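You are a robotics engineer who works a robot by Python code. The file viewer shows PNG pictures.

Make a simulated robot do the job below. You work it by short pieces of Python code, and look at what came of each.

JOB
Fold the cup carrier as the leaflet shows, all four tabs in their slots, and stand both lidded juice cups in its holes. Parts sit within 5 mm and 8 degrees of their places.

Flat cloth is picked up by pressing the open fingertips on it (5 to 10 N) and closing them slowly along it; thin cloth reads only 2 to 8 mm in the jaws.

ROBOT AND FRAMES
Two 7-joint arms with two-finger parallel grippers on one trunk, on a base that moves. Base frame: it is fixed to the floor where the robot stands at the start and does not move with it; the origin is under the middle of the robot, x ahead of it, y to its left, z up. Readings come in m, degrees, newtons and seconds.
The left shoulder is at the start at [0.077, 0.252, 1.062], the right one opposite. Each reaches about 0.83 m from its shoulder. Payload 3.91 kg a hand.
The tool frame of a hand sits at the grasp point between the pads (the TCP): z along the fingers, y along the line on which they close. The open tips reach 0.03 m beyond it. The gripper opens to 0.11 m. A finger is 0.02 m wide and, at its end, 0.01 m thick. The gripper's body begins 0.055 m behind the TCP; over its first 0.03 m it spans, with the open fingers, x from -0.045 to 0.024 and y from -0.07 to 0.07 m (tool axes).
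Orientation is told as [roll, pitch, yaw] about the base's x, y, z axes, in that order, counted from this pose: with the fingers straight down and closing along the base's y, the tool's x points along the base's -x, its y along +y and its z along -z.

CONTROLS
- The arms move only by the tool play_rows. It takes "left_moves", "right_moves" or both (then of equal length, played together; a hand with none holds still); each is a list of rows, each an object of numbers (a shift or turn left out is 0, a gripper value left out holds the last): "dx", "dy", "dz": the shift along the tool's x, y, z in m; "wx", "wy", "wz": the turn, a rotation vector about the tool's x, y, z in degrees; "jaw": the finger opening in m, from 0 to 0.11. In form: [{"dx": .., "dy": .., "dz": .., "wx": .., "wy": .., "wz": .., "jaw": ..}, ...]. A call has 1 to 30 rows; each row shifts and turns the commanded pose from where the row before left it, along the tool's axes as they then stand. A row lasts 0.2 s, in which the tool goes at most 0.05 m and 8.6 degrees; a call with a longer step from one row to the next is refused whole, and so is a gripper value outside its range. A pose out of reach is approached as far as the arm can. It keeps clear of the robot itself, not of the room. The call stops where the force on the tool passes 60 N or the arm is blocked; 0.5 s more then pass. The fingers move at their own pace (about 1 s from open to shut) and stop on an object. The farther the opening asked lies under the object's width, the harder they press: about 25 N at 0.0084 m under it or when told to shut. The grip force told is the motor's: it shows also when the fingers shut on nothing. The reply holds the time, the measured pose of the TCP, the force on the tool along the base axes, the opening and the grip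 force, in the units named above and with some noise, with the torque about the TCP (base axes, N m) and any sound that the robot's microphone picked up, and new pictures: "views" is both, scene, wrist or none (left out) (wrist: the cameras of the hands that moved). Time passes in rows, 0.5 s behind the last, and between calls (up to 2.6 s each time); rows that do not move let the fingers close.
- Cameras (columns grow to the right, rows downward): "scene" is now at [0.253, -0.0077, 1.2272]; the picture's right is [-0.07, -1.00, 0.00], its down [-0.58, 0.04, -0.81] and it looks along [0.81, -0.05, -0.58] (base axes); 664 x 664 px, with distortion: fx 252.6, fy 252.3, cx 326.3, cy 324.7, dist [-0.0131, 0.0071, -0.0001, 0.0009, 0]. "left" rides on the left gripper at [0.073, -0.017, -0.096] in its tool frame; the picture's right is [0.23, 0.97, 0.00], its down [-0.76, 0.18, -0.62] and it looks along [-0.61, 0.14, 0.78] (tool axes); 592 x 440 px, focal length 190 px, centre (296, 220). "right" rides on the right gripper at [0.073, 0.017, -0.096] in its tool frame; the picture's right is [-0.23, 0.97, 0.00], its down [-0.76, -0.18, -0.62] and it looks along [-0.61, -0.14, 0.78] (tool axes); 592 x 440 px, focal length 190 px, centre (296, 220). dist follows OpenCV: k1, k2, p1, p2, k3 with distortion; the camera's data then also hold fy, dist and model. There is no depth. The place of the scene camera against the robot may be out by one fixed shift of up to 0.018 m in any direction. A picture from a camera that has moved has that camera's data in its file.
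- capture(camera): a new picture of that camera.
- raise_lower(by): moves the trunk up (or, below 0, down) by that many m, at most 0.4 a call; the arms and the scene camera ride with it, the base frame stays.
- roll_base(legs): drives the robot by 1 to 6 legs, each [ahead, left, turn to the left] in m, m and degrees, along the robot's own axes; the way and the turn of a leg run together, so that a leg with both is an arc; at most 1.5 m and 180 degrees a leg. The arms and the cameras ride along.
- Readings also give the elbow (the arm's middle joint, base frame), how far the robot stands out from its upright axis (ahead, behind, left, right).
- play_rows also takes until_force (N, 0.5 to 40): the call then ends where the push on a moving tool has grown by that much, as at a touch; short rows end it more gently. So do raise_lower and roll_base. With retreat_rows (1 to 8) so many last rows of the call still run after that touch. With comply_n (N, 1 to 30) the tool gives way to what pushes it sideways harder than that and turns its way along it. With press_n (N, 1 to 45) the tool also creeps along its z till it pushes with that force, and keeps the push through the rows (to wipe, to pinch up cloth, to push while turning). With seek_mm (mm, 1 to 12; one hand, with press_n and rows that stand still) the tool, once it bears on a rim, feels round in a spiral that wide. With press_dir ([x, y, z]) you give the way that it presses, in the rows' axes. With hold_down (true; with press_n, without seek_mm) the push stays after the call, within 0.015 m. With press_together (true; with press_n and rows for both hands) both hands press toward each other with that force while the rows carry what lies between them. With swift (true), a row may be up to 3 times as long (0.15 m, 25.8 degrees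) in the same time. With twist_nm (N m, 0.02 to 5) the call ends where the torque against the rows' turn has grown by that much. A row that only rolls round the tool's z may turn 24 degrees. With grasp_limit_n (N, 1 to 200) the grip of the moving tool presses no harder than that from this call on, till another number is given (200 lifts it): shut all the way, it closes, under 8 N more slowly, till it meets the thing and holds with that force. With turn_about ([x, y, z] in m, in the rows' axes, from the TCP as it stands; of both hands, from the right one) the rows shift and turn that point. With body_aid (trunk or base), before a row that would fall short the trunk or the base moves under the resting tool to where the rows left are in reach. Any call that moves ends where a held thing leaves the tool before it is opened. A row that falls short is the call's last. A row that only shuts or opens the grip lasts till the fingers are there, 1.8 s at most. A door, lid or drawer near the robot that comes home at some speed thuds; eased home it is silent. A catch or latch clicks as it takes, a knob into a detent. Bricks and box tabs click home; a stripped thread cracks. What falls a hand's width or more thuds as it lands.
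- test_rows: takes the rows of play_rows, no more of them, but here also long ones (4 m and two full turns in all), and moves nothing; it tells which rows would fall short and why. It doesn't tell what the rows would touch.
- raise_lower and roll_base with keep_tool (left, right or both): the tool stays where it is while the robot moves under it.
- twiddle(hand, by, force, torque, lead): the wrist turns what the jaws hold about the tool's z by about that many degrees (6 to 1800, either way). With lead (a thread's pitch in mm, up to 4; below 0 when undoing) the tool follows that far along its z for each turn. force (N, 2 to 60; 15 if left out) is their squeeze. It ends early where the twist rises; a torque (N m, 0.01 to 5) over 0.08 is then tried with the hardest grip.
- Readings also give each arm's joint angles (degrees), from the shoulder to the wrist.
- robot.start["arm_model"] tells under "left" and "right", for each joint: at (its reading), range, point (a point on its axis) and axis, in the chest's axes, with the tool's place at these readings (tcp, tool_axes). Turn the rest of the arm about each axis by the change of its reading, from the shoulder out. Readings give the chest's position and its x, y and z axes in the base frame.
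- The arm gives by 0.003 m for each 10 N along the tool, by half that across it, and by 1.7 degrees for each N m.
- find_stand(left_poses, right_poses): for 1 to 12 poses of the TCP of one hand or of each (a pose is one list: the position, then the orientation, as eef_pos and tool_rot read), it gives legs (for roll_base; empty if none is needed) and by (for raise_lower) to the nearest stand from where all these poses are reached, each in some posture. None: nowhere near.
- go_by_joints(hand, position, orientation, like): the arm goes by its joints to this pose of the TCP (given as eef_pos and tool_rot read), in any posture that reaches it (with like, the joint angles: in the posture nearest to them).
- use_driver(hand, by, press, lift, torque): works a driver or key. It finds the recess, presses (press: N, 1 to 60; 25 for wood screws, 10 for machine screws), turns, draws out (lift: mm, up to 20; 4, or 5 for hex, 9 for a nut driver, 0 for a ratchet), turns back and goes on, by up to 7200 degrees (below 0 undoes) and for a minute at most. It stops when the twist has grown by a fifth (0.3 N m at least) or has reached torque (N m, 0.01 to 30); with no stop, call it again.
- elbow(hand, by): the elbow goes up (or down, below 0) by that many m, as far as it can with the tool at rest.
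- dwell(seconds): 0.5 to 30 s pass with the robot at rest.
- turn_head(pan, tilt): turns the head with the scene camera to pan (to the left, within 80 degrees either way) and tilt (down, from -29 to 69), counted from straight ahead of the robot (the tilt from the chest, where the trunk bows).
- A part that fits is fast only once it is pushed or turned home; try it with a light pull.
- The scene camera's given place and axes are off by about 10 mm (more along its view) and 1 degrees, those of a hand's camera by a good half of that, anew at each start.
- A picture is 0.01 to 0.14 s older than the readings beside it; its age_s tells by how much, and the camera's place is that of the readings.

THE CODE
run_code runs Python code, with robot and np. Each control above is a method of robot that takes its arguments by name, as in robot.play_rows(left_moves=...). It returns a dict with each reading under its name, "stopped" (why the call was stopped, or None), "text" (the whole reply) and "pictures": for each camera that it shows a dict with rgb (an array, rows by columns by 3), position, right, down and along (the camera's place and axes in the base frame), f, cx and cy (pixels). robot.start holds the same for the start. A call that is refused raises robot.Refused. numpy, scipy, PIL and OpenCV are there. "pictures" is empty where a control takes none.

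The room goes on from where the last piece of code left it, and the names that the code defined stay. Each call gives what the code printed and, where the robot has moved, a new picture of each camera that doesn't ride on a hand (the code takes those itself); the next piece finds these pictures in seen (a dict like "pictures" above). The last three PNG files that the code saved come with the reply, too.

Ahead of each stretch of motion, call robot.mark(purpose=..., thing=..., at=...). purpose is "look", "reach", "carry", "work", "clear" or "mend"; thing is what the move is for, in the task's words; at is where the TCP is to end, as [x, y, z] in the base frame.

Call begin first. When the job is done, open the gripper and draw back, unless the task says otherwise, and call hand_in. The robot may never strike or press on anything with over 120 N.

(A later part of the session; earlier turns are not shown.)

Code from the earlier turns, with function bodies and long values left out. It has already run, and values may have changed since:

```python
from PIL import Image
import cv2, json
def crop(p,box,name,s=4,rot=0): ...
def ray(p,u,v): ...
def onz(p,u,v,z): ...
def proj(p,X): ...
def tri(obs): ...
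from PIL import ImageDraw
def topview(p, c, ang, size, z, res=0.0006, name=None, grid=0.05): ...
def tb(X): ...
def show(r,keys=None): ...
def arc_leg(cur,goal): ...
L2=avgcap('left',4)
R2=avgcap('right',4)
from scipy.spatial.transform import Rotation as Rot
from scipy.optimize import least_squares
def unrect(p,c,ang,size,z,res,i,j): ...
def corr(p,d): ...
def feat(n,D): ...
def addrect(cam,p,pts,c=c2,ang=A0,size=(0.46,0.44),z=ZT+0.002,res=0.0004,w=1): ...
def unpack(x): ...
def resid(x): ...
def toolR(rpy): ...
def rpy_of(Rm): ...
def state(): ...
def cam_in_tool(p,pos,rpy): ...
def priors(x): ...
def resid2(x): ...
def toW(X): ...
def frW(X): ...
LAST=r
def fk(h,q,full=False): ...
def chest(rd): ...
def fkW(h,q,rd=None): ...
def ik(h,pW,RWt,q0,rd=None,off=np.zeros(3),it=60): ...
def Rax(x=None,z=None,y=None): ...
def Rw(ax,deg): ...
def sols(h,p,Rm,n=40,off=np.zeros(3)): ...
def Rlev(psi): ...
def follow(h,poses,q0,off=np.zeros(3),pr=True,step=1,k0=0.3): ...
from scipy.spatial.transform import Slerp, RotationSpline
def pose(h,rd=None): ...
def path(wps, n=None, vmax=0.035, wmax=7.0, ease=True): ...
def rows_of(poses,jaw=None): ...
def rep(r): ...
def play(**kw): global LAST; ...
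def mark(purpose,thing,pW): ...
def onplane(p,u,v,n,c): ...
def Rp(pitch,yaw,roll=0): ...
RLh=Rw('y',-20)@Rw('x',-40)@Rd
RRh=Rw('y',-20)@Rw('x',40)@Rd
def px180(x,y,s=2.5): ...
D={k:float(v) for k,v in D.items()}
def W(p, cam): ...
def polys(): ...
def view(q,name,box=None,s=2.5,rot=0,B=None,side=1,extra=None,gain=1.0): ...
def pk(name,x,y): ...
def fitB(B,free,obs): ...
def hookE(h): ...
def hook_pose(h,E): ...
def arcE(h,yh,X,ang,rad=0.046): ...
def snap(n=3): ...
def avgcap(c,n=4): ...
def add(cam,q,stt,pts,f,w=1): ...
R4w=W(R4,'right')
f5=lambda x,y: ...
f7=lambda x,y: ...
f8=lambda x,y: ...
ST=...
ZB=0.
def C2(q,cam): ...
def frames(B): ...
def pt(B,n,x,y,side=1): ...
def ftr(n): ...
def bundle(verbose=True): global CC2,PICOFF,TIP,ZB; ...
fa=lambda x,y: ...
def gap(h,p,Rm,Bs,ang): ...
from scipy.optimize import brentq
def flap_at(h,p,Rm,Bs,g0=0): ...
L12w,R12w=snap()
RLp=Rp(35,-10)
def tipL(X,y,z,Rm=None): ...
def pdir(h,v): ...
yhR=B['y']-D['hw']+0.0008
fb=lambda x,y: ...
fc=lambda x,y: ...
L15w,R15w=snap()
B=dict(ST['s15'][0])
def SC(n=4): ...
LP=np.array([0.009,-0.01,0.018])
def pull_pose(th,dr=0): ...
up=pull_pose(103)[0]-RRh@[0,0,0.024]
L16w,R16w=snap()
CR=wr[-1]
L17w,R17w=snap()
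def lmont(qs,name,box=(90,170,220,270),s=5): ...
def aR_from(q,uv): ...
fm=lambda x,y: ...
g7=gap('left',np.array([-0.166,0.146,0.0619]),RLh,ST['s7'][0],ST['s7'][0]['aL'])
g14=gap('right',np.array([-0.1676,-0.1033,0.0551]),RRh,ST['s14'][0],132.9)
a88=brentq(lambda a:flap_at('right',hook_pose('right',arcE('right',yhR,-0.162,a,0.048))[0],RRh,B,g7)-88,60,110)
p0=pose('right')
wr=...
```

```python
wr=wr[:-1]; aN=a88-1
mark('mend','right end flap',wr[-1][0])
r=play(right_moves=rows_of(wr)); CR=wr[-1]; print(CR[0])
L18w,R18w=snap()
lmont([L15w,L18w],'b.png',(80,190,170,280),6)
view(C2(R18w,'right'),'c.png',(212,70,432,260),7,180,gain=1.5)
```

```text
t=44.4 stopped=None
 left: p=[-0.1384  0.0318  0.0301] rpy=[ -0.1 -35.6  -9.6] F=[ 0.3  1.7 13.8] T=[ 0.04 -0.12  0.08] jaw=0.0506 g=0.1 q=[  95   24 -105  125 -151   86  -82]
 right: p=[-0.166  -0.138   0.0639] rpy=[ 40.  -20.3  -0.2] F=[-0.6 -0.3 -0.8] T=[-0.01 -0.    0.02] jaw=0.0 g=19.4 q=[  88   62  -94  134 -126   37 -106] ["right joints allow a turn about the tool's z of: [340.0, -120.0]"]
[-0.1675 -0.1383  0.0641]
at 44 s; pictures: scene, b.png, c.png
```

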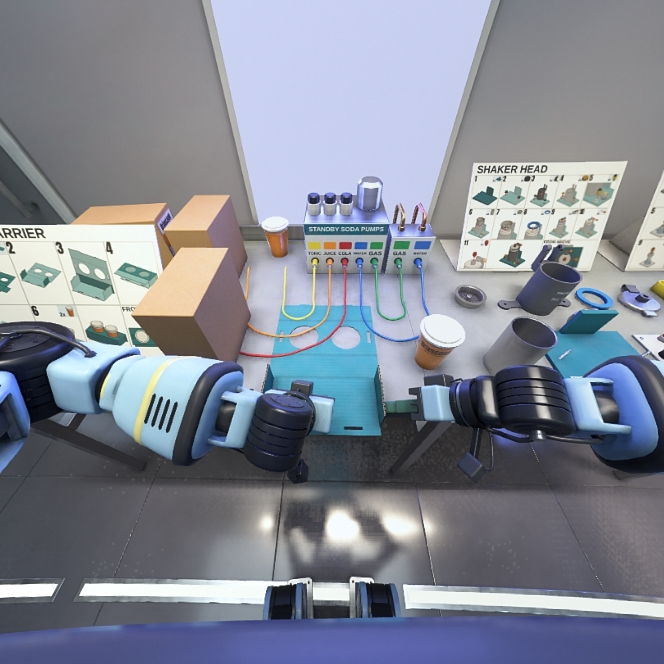

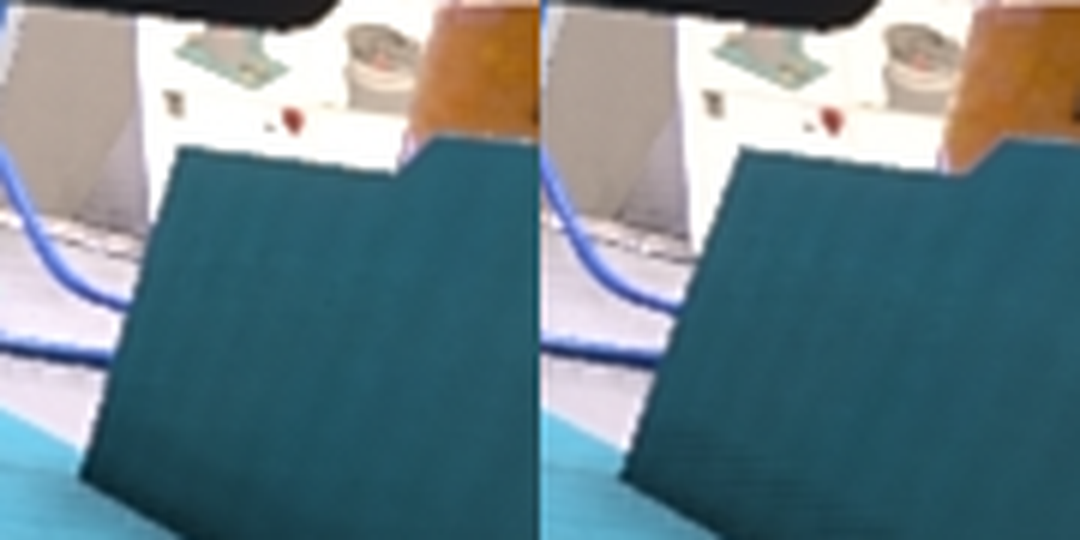

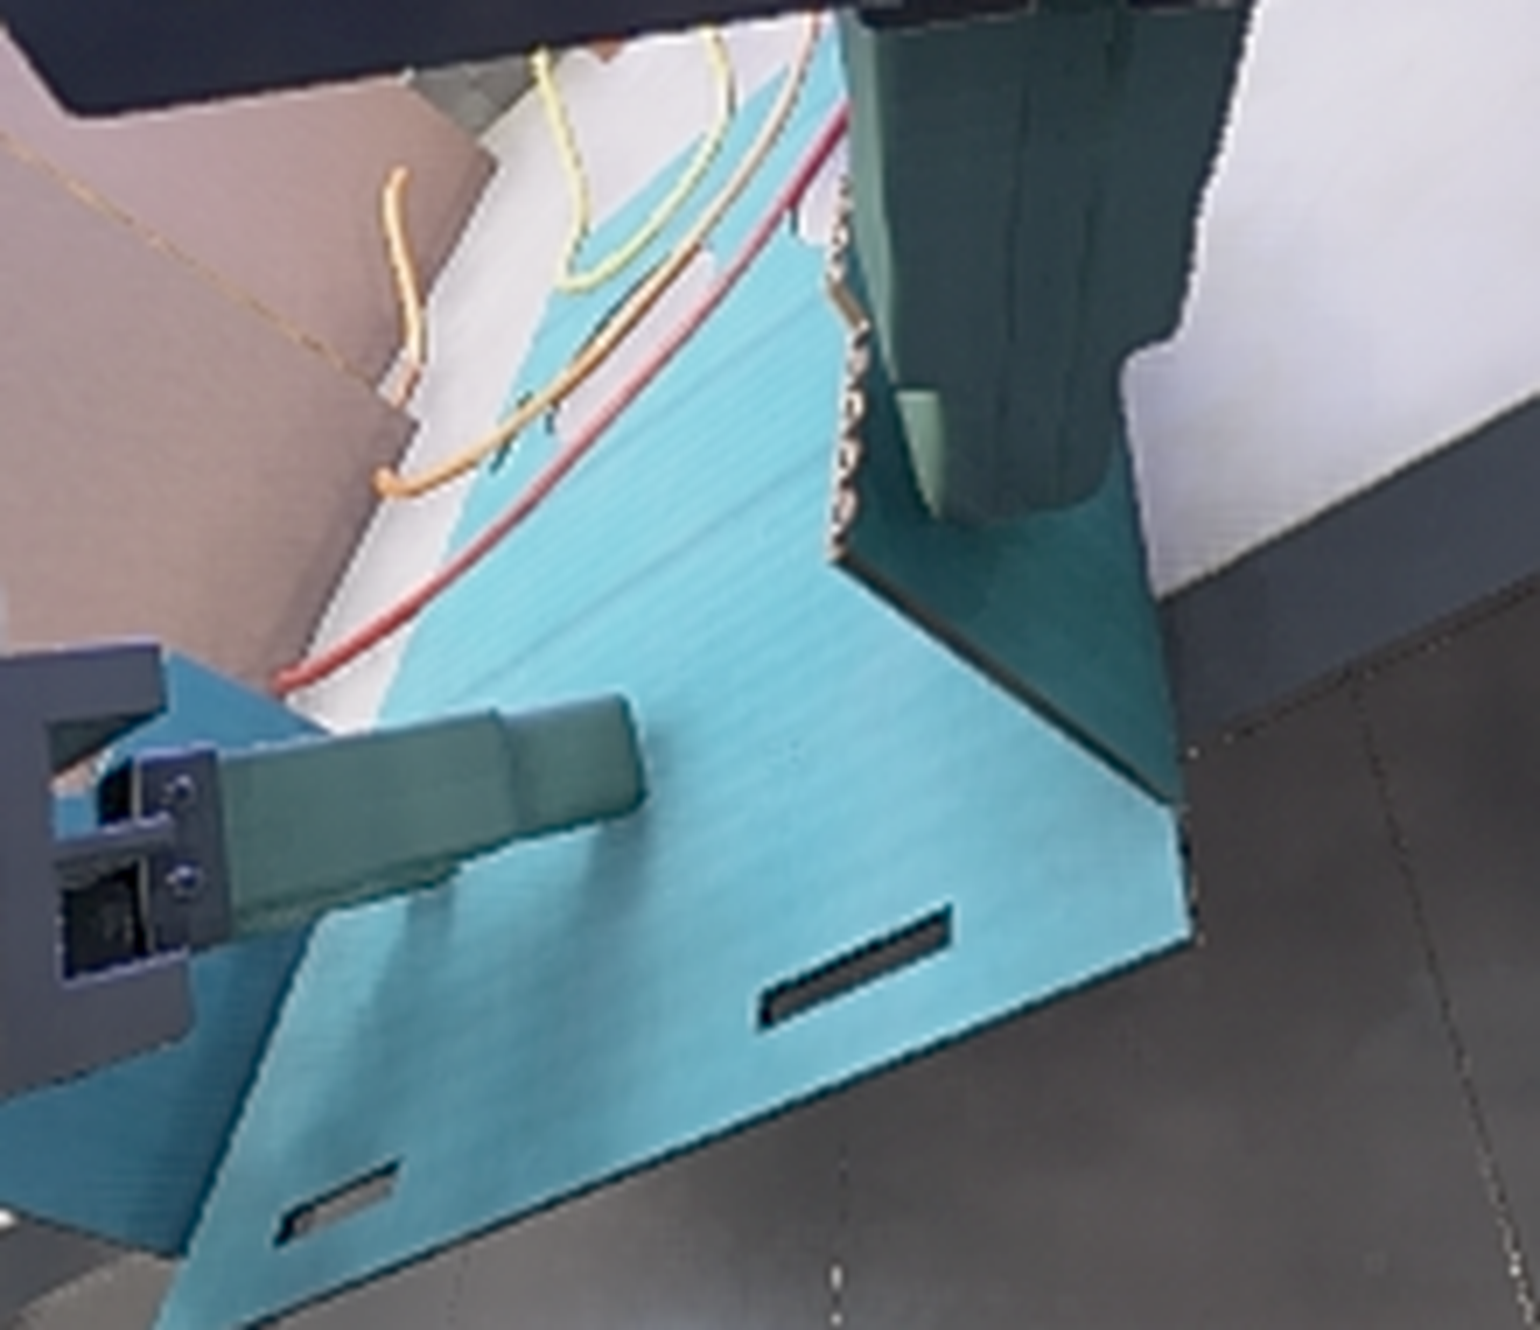

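```python
add('left',L18w,'s18',{'boR':(743,148)},fm)
add('left',L18w,'s18',{'slotR':(772,1029),'HR':(1364,1083)},fb)
add('left',L18w,'s18',{'FL':(230,703),'foL':(273,343),'foL-':(258,341),'boL':(546,381),'slotL':(573,696)},px180,0.7)
add('right',R18w,'s18',{'foR':(828,563),'foR-':(849,553),'FR':(1189,933),'slotR':(856,966),'slotL':(338,1202)},fc)
ST['s18']=(dict(ST['s15'][0],aR=89),['x','y','yaw','aL','aR'])
bundle(False); B=dict(ST['s18'][0]); print(B)
# cup 1
qL=C2(L15w,'left'); qR=C2(W(R2,'right'),'right'); S15=SC()
print('lid1',tri([(S15,*pk('a.png',1305,745)),(qR,170+551/5-.5,150+411/5-.5)]))
print('lid2',tri([(S15,*pk('a.png',301,105)),(C2(W(L2,'left'),'left'),130+507/5-.5,160+556/5-.5)]))
```

```text
{'x': -0.07370878882411934, 'y': 0.0034920721537771596, 'yaw': -0.5286689698772308, 'aL': 89.14844462117266, 'aR': 89.3698187720833, 'ab': 0, 'ad': 0, 'af': 0, 'z': np.float64(-0.0028851256180119486)}
lid1 (array([-0.0225, -0.239 ,  0.1059]), [0.0004, 0.0004])
lid2 (array([0.4262, 0.1653, 0.1049]), [0.0005, 0.0005])
at 44 s; pictures: none, as the robot has not moved
```

```python
RRu=Rax(z=[0.05,0.66,-0.75],x=[0,0.766,0.643])
def tipR(X,y,z,Rm=None):
    Rm=RRu if Rm is None else Rm
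    return (np.array([X,y,z])-Rm@np.array([0,0,0.031]),Rm)
p0=pose('right'); Rm3=Slerp([0,1],Rot.from_matrix([RRh,RRu]))([0.08,0.3,0.62,0.9]).as_matrix()
wr=[p0,tipR(-0.156,-0.135,0.075,Rm3[0]),tipR(-0.11,-0.14,0.125,Rm3[1]),tipR(0.02,-0.14,0.135,Rm3[2]),tipR(0.105,-0.146,0.10,Rm3[3]),tipR(0.118,-0.15,0.03)]
PR=path(wr,vmax=0.04,wmax=7.2); n=len(PR)-1; print(n)
pl,Rl=pose('left'); l0=(pl+[0.001,0,-0.0035],RLp)
wl=[l0,(pl+[-0.004,-0.001,0.008],RLp),tipL(-0.17,0.01,0.011),tipL(-0.183,0.004,0.003)]
PL=path(wl,n=8); PL=[PL[0]]*4+PL+[PL[-1]]*(n-12)
Q=follow('right',PR,LAST['right_joint angles'],step=2); follow('left',PL,LAST['left_joint angles'],step=4)
def handpts(h):
    sy=-0.017 if h=='left' else 0.017
    def box(x,y,z,n=5): return np.array(np.meshgrid(np.linspace(*x,n),np.linspace(*y,n+2),np.linspace(*z,n))).reshape(3,-1).T
    a=np.linspace(0,2*np.pi,12,endpoint=False)
    cyl=lambda r,zs:np.array([[r*np.cos(t),r*np.sin(t),z] for t in a for z in zs])
    return np.r_[box((-.045,.028),(-.07,.07),(-.085,-.055)),box((-.03,.03),(-.066,.066),(-.115,-.085)),box((-.055,-.03),(-.02,.02),(-.115,-.06)),box((.055,.105),(sy-.025,sy+.025),(-.13,-.085)),cyl(.042,(-.13,-.15)),cyl(.055,(-.17,-.19,-.22))]
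def cupdist(h,p,Rm,c=(-0.0225,-0.239),top=0.107,rad=0.046):
    X=p+handpts(h)@Rm.T; dr=np.hypot(X[:,0]-c[0],X[:,1]-c[1])-rad; dz=X[:,2]-top
    return np.min(np.where((dr<0)&(dz<0),np.maximum(dr,dz),np.hypot(np.maximum(dr,0),np.maximum(dz,0)))),X[:,2].min()
print(np.array([cupdist('right',*w) for w in PR]).round(3).T)
def hh(a,b):
    from scipy.spatial import cKDTree
    return cKDTree(a[0]+handpts('left')@a[1].T).query(b[0]+handpts('right')@b[1].T)[0].min()
print([round(hh(a,b),3) for a,b in zip(PL,PR)])
print(robot.test_rows(left_moves=rows_of(PL),right_moves=rows_of(PR))['text'])
```

```text
19
0 [  86.   62.  -92.  134. -126.   37. -106.] 0.0 [-0.32 -0.55  0.26]
2 [  89.   66.  -88.  136. -114.   41. -105.] 0.0 [-0.33 -0.56  0.28]
4 [  92.   66.  -84.  135. -105.   46.  -99.] 0.0 [-0.32 -0.56  0.29]
6 [ 94.  63. -80. 129. -95.  50. -93.] 0.0 [-0.31 -0.55  0.29]
8 [ 96.  58. -78. 118. -88.  54. -89.] 0.0 [-0.28 -0.53  0.29]
10 [ 97.  51. -77. 103. -81.  58. -86.] 0.0 [-0.25 -0.5   0.29]
12 [ 98.  44. -76.  88. -76.  62. -82.] 0.0 [-0.23 -0.47  0.29]
14 [ 98.  37. -76.  73. -72.  66. -80.] 0.0 [-0.21 -0.44  0.28]
16 [ 98.  32. -76.  61. -69.  68. -77.] 0.0 [-0.19 -0.41  0.28]
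18 [ 94.  28. -76.  51. -67.  68. -78.] 0.0 [-0.19 -0.39  0.26]
0 [  96.   23. -107.  124. -150.   84.  -81.] 0.0001 [-0.2   0.35  0.25]
4 [ 100.   22. -110.  124. -149.   82.  -78.] 0.0 [-0.19  0.34  0.27]
8 [ 103.   19. -112.  128. -147.   85.  -72.] 0.0 [-0.18  0.33  0.28]
12 [ 104.   13. -116.  130. -147.   88.  -64.] 0.0001 [-0.18  0.29  0.29]
16 [ 107.   11. -118.  130. -146.   86.  -62.] 0.0001 [-0.17  0.28  0.3 ]
[[0.055 0.057 0.06  0.062 0.061 0.059 0.055 0.048 0.041 0.04  0.041 0.042 0.042 0.039 0.034 0.028 0.024 0.018 0.018 0.019]
 [0.051 0.069 0.086 0.102 0.119 0.134 0.143 0.144 0.145 0.147 0.148 0.149 0.149 0.146 0.141 0.134 0.126 0.11  0.086 0.061]]
[np.float64(0.091), np.float64(0.106), np.float64(0.115), np.float64(0.121), np.float64(0.13), np.float64(0.138), np.float64(0.145), np.float64(0.15), np.float64(0.155), np.float64(0.161), np.float64(0.181), np.float64(0.206), np.float64(0.221), np.float64(0.235), np.float64(0.248), np.float64(0.258), np.float64(0.265), np.float64(0.268), np.float64(0.27), np.float64(0.272)]
every row is in reach
at 44 s; pictures: scene
```

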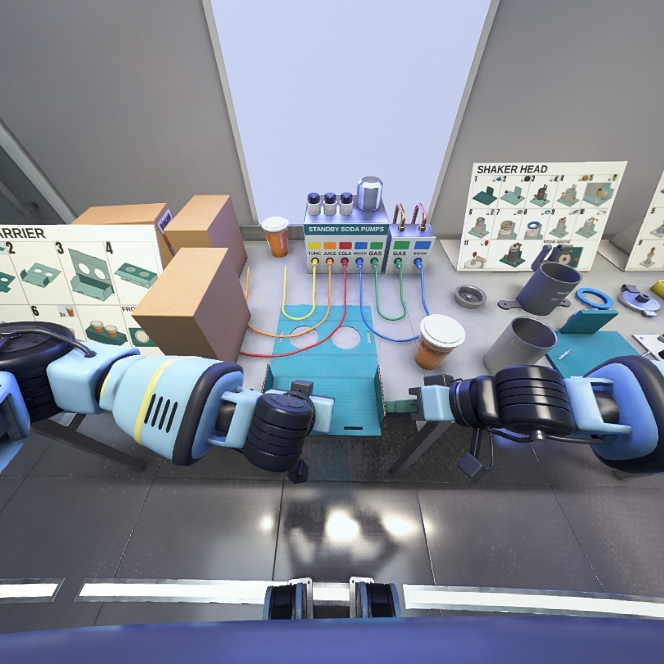

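```python
mark('reach','back wall and deck',PR[-1][0])
r=play(left_moves=rows_of(PL),right_moves=rows_of(PR)); CL=PL[-1]; CR=PR[-1]; print(CL[0],CR[0])
L19w,R19w=snap()
view(C2(L19w,'left'),'b.png',None,2.5,180,B); view(C2(R19w,'right'),'c.png',None,2.5,180,B)
```

```text
t=48.8 stopped=None
 left: p=[-0.1953  0.0052  0.0325] rpy=[ -0.1 -34.9  -9.8] F=[-0.3 -0.3  0.1] T=[-0.04 -0.04  0.  ] jaw=0.0506 g=0.0 q=[  92   17 -106  130 -152   95  -75]
 right: p=[ 0.1167 -0.1678  0.0535] rpy=[  2.8  41.4 -89.6] F=[0.6 0.1 0.9] T=[0.01 0.01 0.02] jaw=0.0 g=19.9 q=[ 95  26 -81  46 -61  66 -80] ["left joints allow a turn about the tool's z of: [140.0, -260.0]", "right joints allow a turn about the tool's z of: [270.0, -90.0]"]
[-0.1933  0.0058  0.0336] [ 0.1165 -0.1705  0.0532]
at 49 s; pictures: scene, b.png, c.png
```

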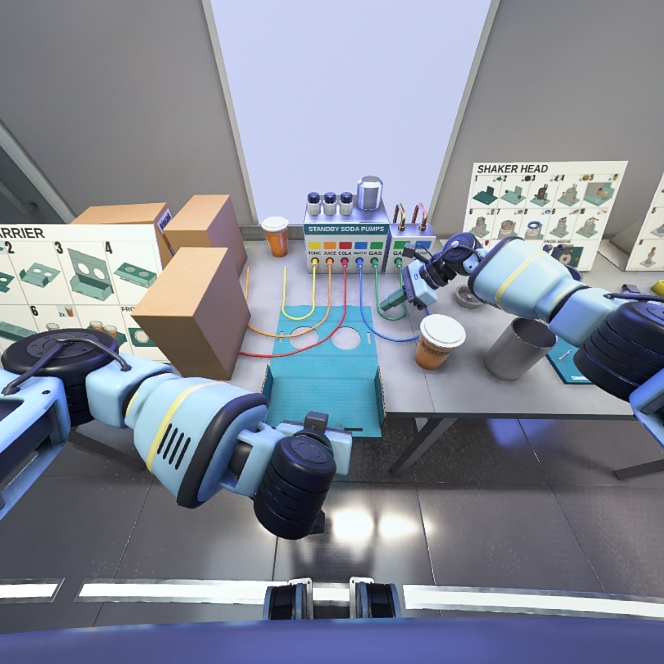

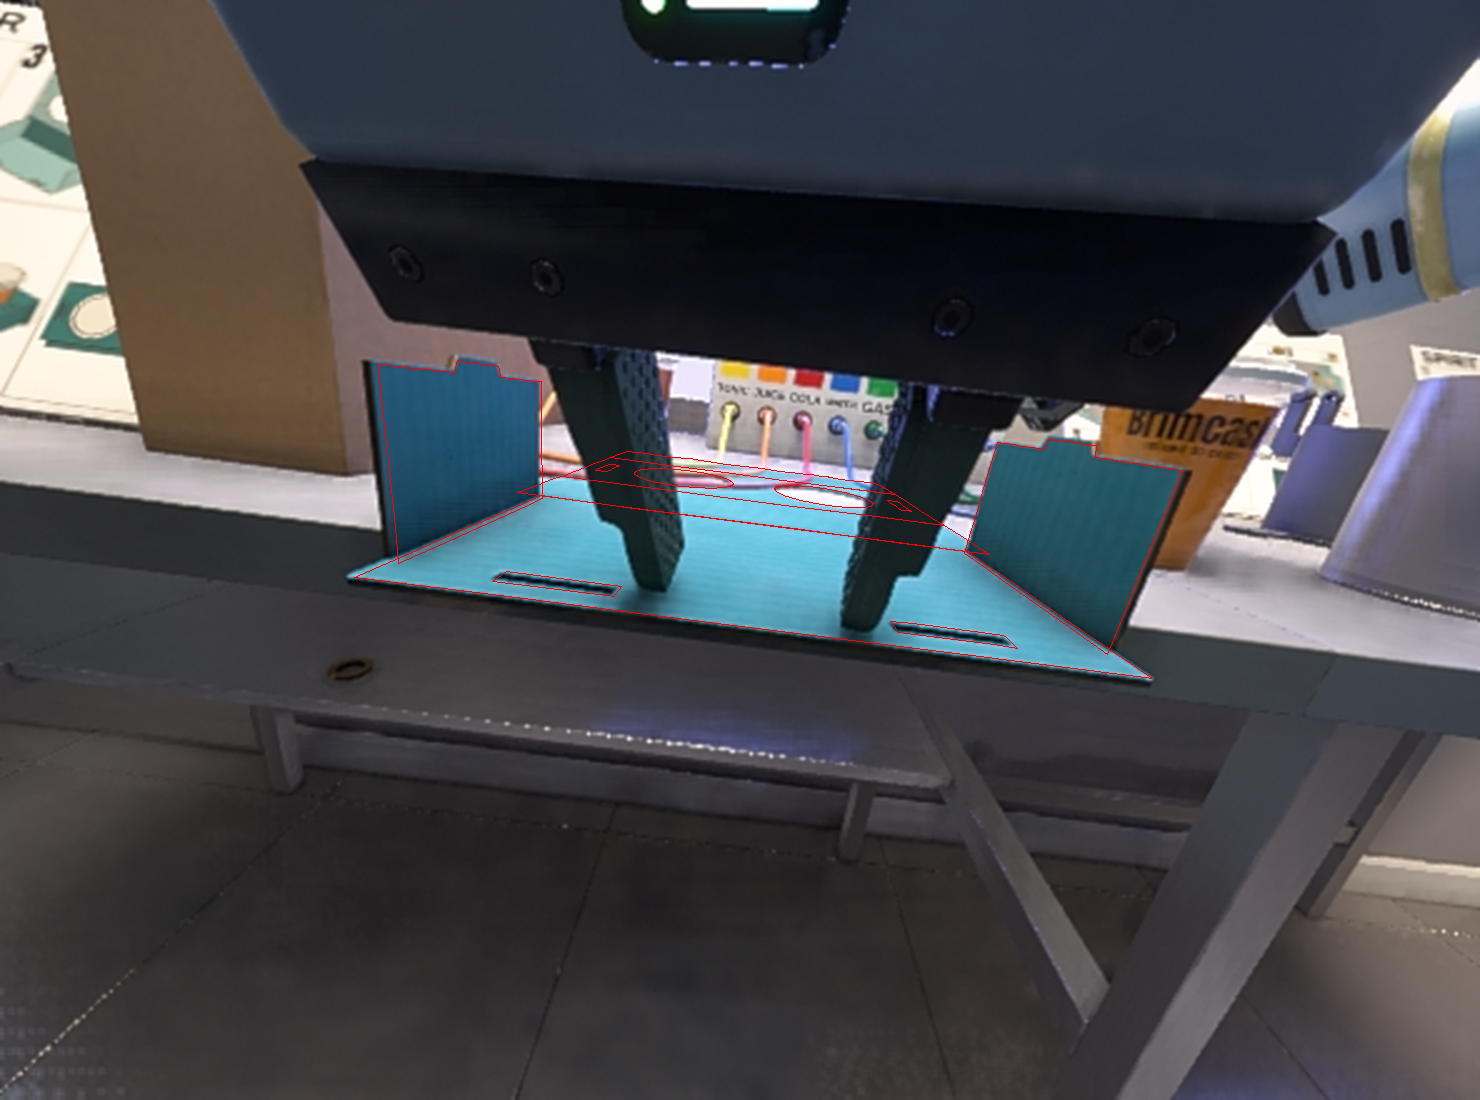

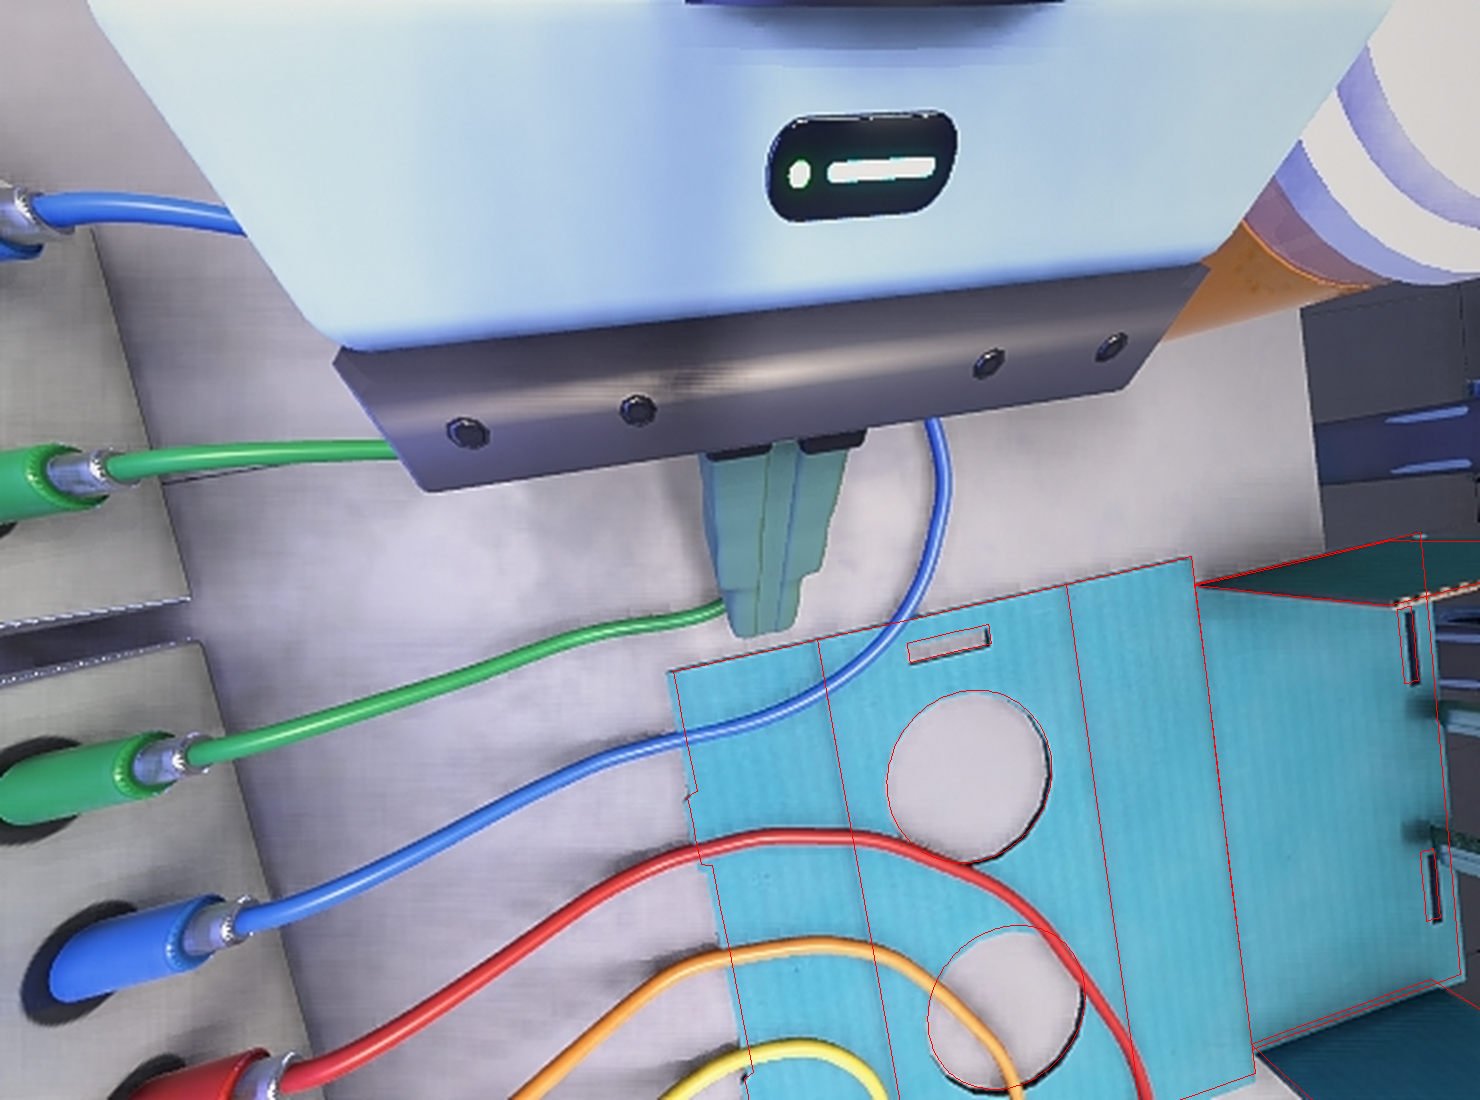

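```python
view(C2(R19w,'right'),'a.png',(150,130,340,260),8,180)
dz=RLp.T@np.array([0.0003,0,-0.0035])
mark('work','cup carrier',pose('left')[0]-[0,0,0.0105])
r=play(left_moves=[dict(dx=dz[0],dy=dz[1],dz=dz[2])]*3,until_force=10)
L20w,R20w=snap()
view(C2(L20w,'left'),'b.png',None,2.5,180); view(C2(R20w,'right'),'c.png',None,2.5,180)
```

```text
t=49.7 stopped=None
 left: p=[-0.1944  0.0059  0.0229] rpy=[  0.  -34.9  -9.8] F=[-0.4 -0.8  0.7] T=[0.02 0.02 0.01] jaw=0.0504 g=0.0 q=[  91   17 -107  128 -154   94  -75]
 right: p=[ 0.1169 -0.1669  0.0517] rpy=[  2.9  41.5 -89.5] F=[ 1.  -0.   0.1] T=[0.01 0.03 0.02] jaw=0.0 g=19.4 q=[ 94  26 -81  46 -61  66 -80] ["left joints allow a turn about the tool's z of: [140.0, -260.0]"]
at 50 s; pictures: scene, a.png, b.png, c.png
```

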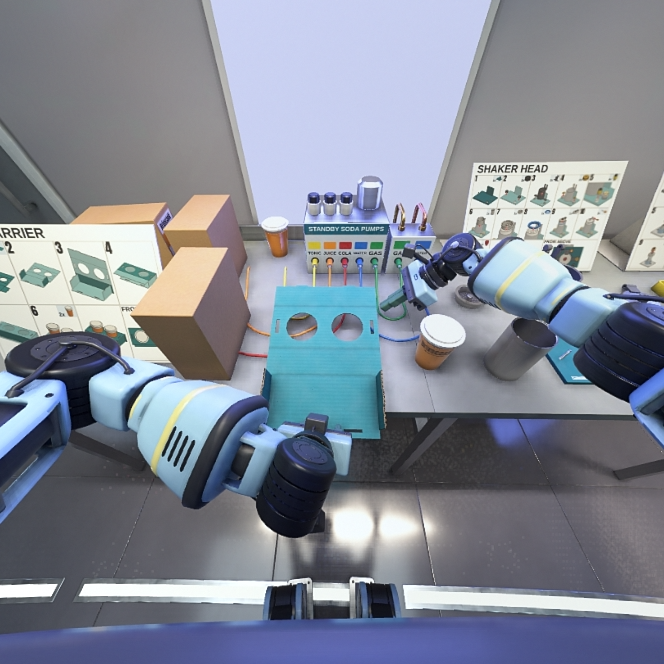

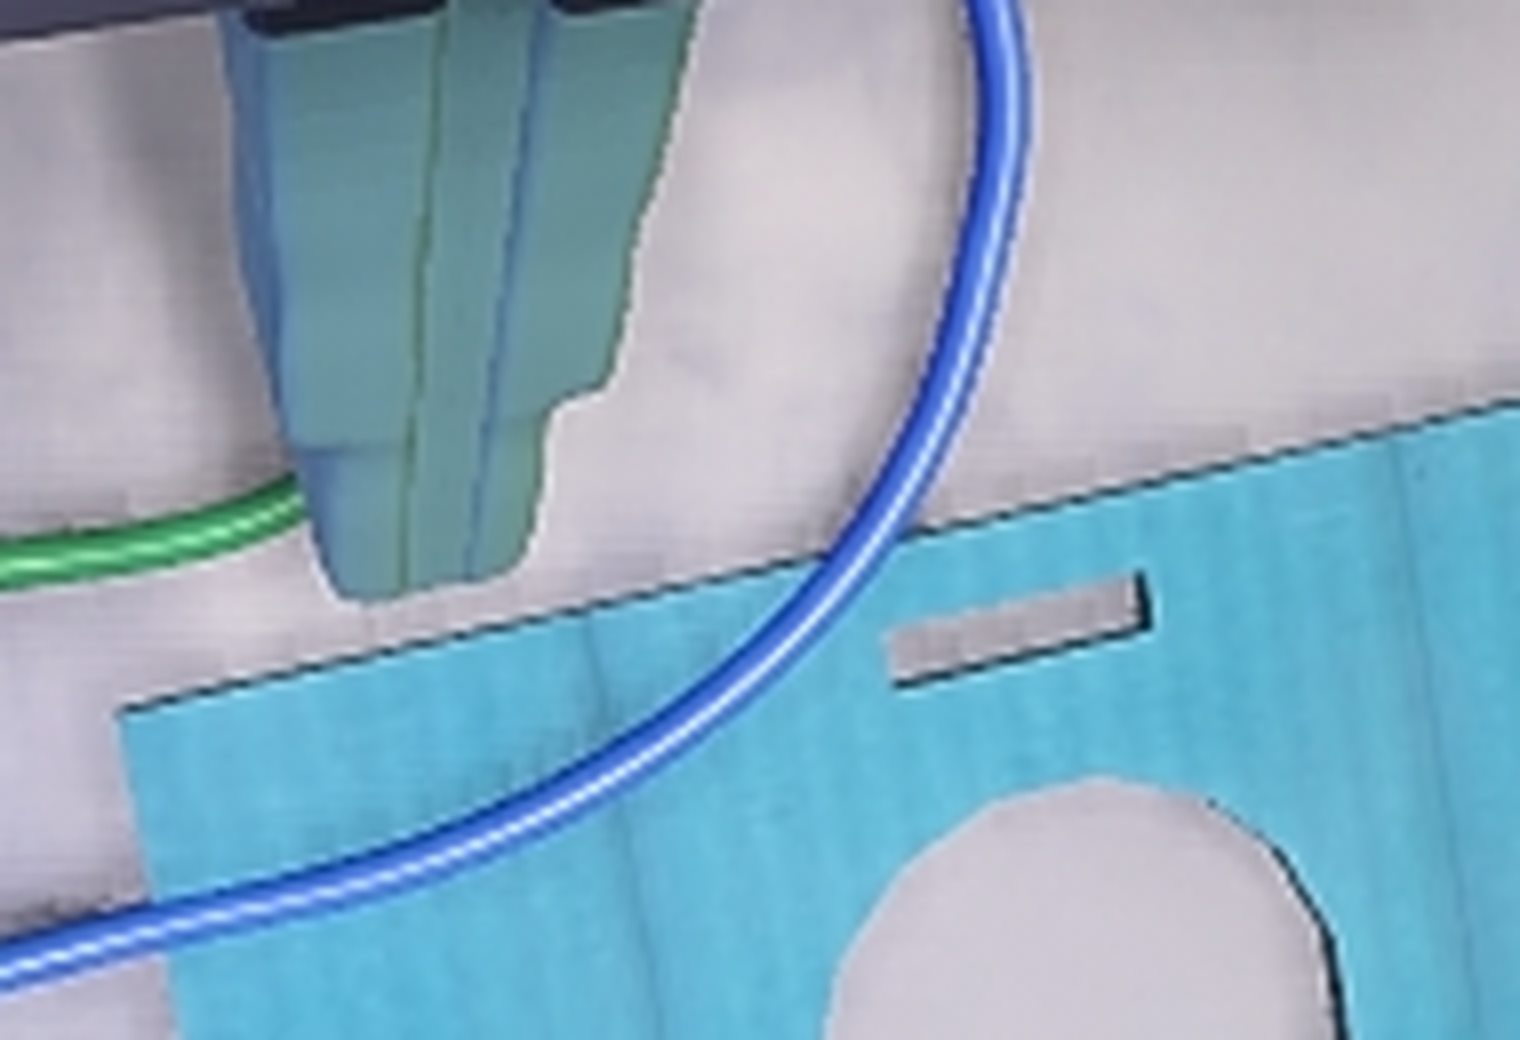

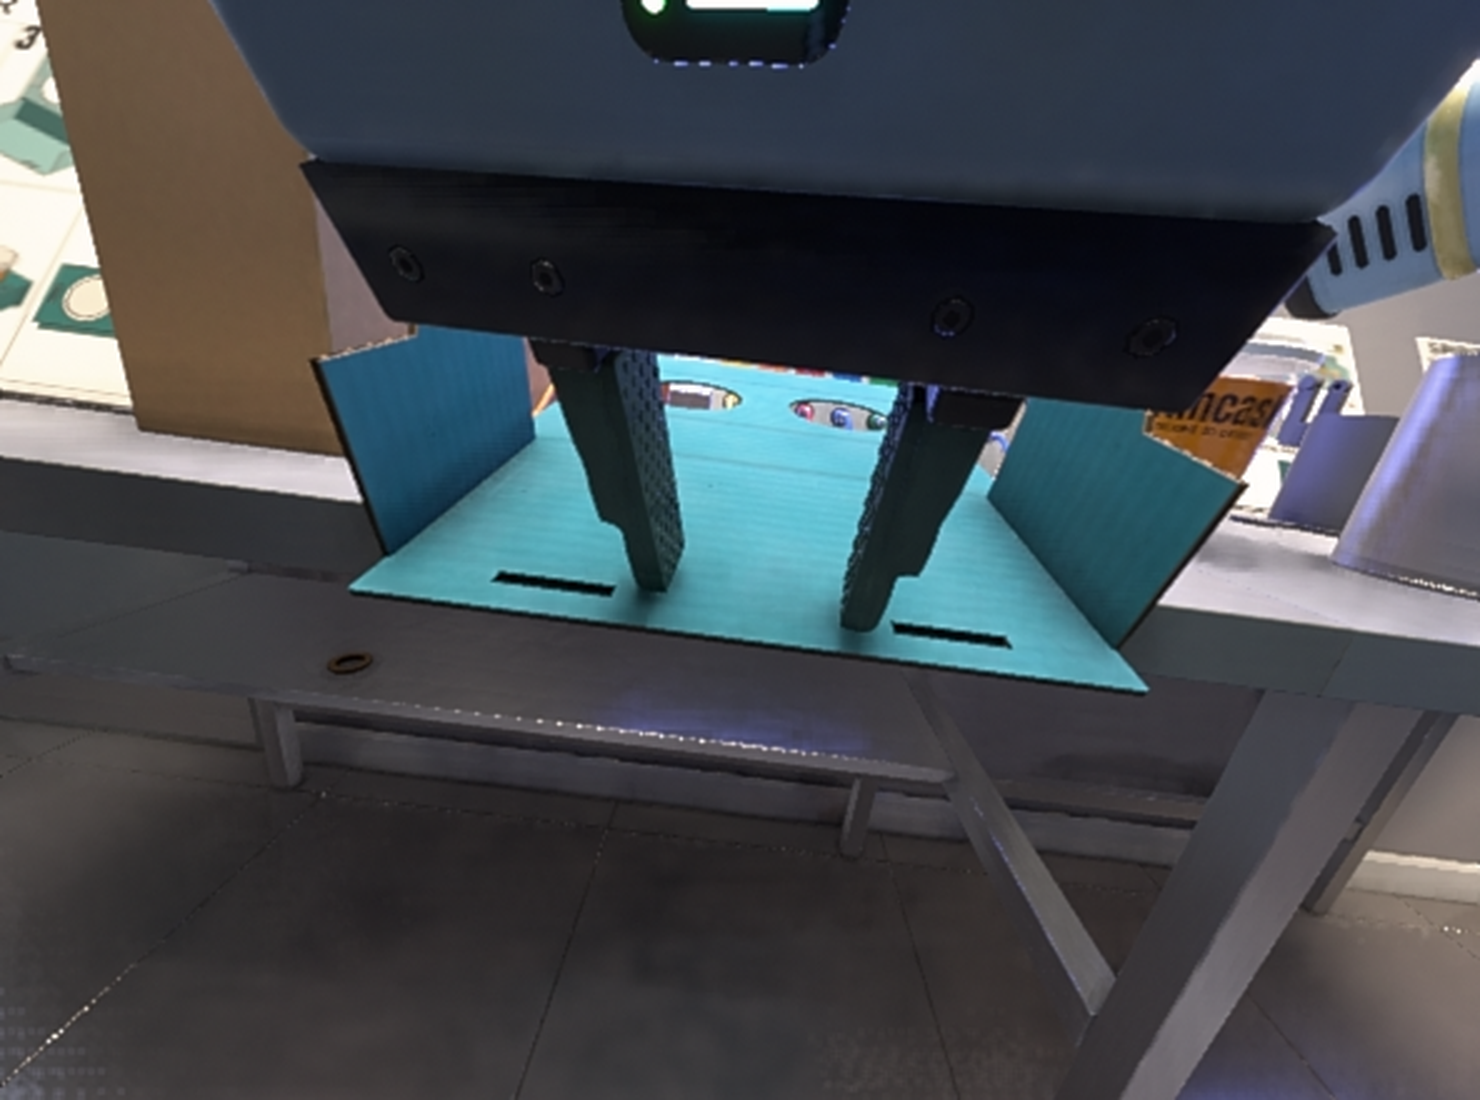

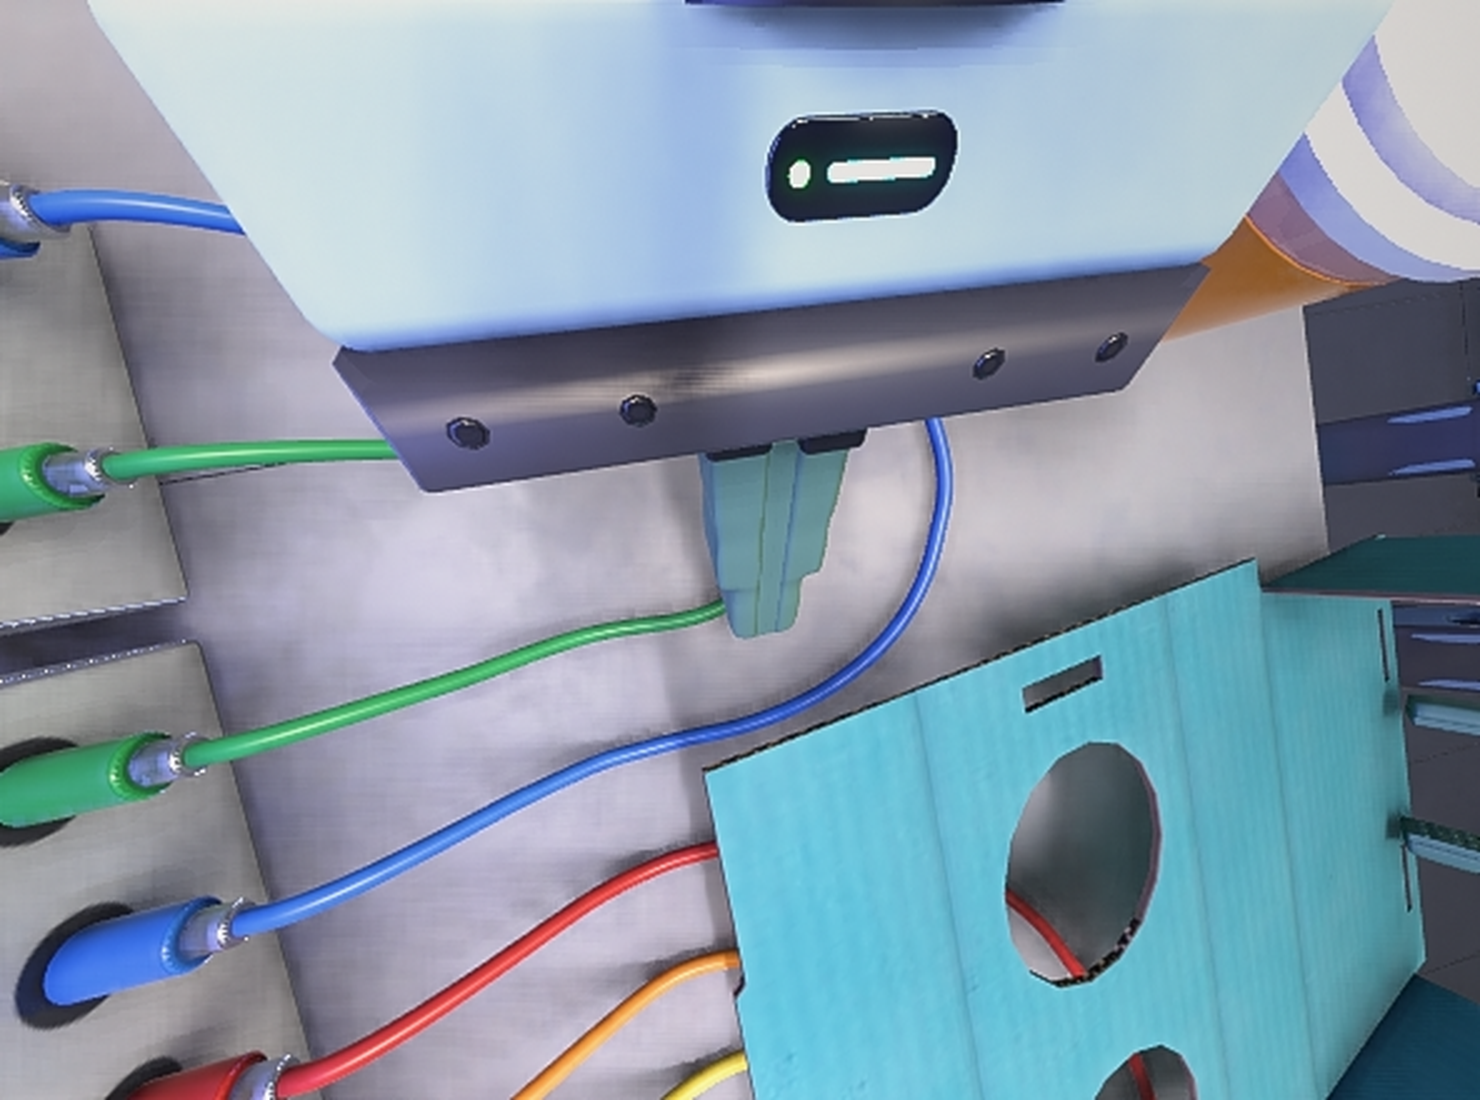

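```python
q19=C2(R19w,'right'); zt=ZB+D['TH']; o,Rm=frames(B)['deck']
for a in [(888,632),(1143,570),(1153,627),(895,688),(119,717),(585,615),(1395,432),(1100,775)]: print(((onz(q19,*pk('a.png',*a),zt)-o)@Rm).round(4))
qL,qR=C2(L20w,'left'),C2(R20w,'right')
ob=[(qR,ftr('farR'),px180(705,772)),(qR,ftr('stripR'),px180(1255,560)),(qR,ftr('dfR'),px180(915,692)),(qR,ftr('bdR'),px180(1167,597)),(qR,ftr('dslotR'),px180(1064,684)),
    (qL,ftr('FL'),px180(351,588)),(qL,ftr('FR'),px180(1147,688)),(qL,ftr('foL'),px180(321,365)),(qL,ftr('foR'),px180(1237,487)),(qL,ftr('slotL'),px180(555,584)),(qL,ftr('slotR'),px180(951,635))]
B20=fitB(dict(B,pitch=-13,z=0.015),['x','y','z','yaw','pitch','roll','ab'],ob)
for n in ['farR','dfR','bdR','stripR']: print(n,pt(B20,*ftr(n)[:3],-1))
print('R tip',pose('right')[0]+pose('right')[1]@[0.01,0,0.031])
```

```text
[ 0.0734 -0.113   0.0012]
[ 0.0381 -0.1134  0.0012]
[ 0.0379 -0.1058  0.0012]
[ 0.0737 -0.1057  0.0012]
[ 0.1696 -0.1238  0.0012]
[ 0.1116 -0.1236  0.0012]
[ 0.0002 -0.124   0.0012]
[ 0.0483 -0.0882  0.0012]
res [-1.9 -0.2 -0.9 -0.6  0.1 -0.6  1.2 -0.1  1.1  1.  -0.9 -0.2  1.  -0.3  0.1  0.  -0.7  0.4 -0.3  0.4  0.1  0.6]
{'x': -0.0763, 'y': 0.0026, 'yaw': -0.5397, 'aL': 89.1484, 'aR': 89.3698, 'ab': -2.8209, 'ad': 0, 'af': 0, 'z': 0.0186, 'pitch': -17.2161, 'roll': 0.0137}
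farR [ 0.1436 -0.1236  0.0753]
dfR [ 0.0877 -0.123   0.0609]
bdR [-0.0185 -0.122   0.0337]
stripR [-0.0772 -0.1215  0.0186]
R tip [ 0.1182 -0.1389  0.0351]
at 50 s; pictures: none, as the robot has not moved
```

```python
def rect_panel(q,Bs,n,x0,x1,y0,y1,res,name,side=1,gain=1.0,lines=()):
    o,Rm=frames(Bs)[n]; xs=np.arange(x0,x1,res); ys=np.arange(y0,y1,res)
    XX,YY=np.meshgrid(xs,ys); P3=o+np.stack([XX,YY,np.full(XX.shape,side*D['TH']/2)],-1).reshape(-1,3)@Rm.T
    uv=proj(q,P3).reshape(*XX.shape,2).astype(np.float32); im=cv2.remap(q['rgb'],uv[...,0],uv[...,1],cv2.INTER_CUBIC)
    I=Image.fromarray((255*(im/255.)**(1/gain)).astype(np.uint8)); d=ImageDraw.Draw(I)
    for y in np.arange(np.ceil(y0/0.002)*0.002,y1,0.002): d.line([(0,(y-y0)/res),(14,(y-y0)/res)],fill=(255,0,0)); d.text((16,(y-y0)/res-5),f'{y*1000:.0f}',fill=(255,0,0))
    for x in np.arange(np.ceil(x0/0.005)*0.005,x1,0.005): d.line([((x-x0)/res,0),((x-x0)/res,10)],fill=(255,0,0)); d.text(((x-x0)/res+2,10),f'{x*1000:.0f}',fill=(255,0,0))
    if name: I.save(name)
    return im,xs,ys
R20b=C2(W(avgcap('right',8),'right'),'right')
im,xs,ys=rect_panel(R20b,B20,'deck',0.025,0.09,-0.13,-0.082,0.00005,'a.png')
prof=im[:,(xs>0.045)&(xs<0.068)].mean(1); print([(round(y*1000,1),int(p[0]),int(p[2])) for y,p in zip(ys[::8],prof[::8]) if y<-0.102])
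im,xs,ys=rect_panel(C2(R12w,'right'),ST['s12'][0],'base',-0.125,-0.095,0.035,0.12,0.00008,'b.png')
im,xs,ys=rect_panel(C2(R4w,'right'),ST['s0'][0],'base',-0.125,-0.095,0.035,0.12,0.00008,'c.png')
```

```text
[(np.float64(-130.0), 76, 85), (np.float64(-129.6), 75, 84), (np.float64(-129.2), 74, 83), (np.float64(-128.8), 73, 82), (np.float64(-128.4), 71, 81), (np.float64(-128.0), 70, 79), (np.float64(-127.6), 70, 78), (np.float64(-127.2), 71, 78), (np.float64(-126.8), 73, 78), (np.float64(-126.4), 70, 74), (np.float64(-126.0), 57, 61), (np.float64(-125.6), 39, 50), (np.float64(-125.2), 45, 68), (np.float64(-124.8), 87, 129), (np.float64(-124.4), 130, 192), (np.float64(-124.0), 136, 218), (np.float64(-123.6), 120, 215), (np.float64(-123.2), 107, 211), (np.float64(-122.8), 103, 210), (np.float64(-122.4), 101, 210), (np.float64(-122.0), 101, 210), (np.float64(-121.6), 100, 210), (np.float64(-121.2), 100, 210), (np.float64(-120.8), 100, 211), (np.float64(-120.4), 100, 210), (np.float64(-120.0), 100, 210), (np.float64(-119.6), 99, 210), (np.float64(-119.2), 99, 210), (np.float64(-118.8), 99, 210), (np.float64(-118.4), 99, 210), (np.float64(-118.0), 98, 209), (np.float64(-117.6), 98, 209), (np.float64(-117.2), 98, 209), (np.float64(-116.8), 98, 209), (np.float64(-116.4), 98, 210), (np.float64(-116.0), 98, 210), (np.float64(-115.6), 99, 210), (np.float64(-115.2), 105, 213), (np.float64(-114.8), 119, 220), (np.float64(-114.4), 127, 217), (np.float64(-114.0), 105, 179), (np.float64(-113.6), 64, 119), (np.float64(-113.2), 42, 80), (np.float64(-112.8), 48, 73), (np.float64(-112.4), 60, 76), (np.float64(-112.0), 66, 78), (np.float64(-111.6), 68, 78), (np.float64(-111.2), 69, 79), (np.float64(-110.8), 70, 79), (np.float64(-110.4), 70, 80), (np.float64(-110.0), 70, 80), (np.float64(-109.6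), 70, 80), (np.float64(-109.2), 72, 81), (np.float64(-108.8), 77, 84), (np.float64(-108.4), 81, 87), (np.float64(-108.0), 74, 79), (np.float64(-107.6), 50, 55), (np.float64(-107.2), 21, 29), (np.float64(-106.8), 11, 28), (np.float64(-106.4), 30, 63), (np.float64(-106.0), 79, 132), (np.float64(-105.6), 125, 197), (np.float64(-105.2), 136, 224), (np.float64(-104.8), 120, 219), (np.float64(-104.4), 107, 213), (np.float64(-104.0), 102, 212), (np.float64(-103.6), 102, 212), (np.float64(-103.2), 102, 212), (np.float64(-102.8), 101, 212), (np.float64(-102.4), 100, 212), (np.float64(-102.0), 100, 211)]
at 50 s; pictures: a.png, b.png, c.png
```

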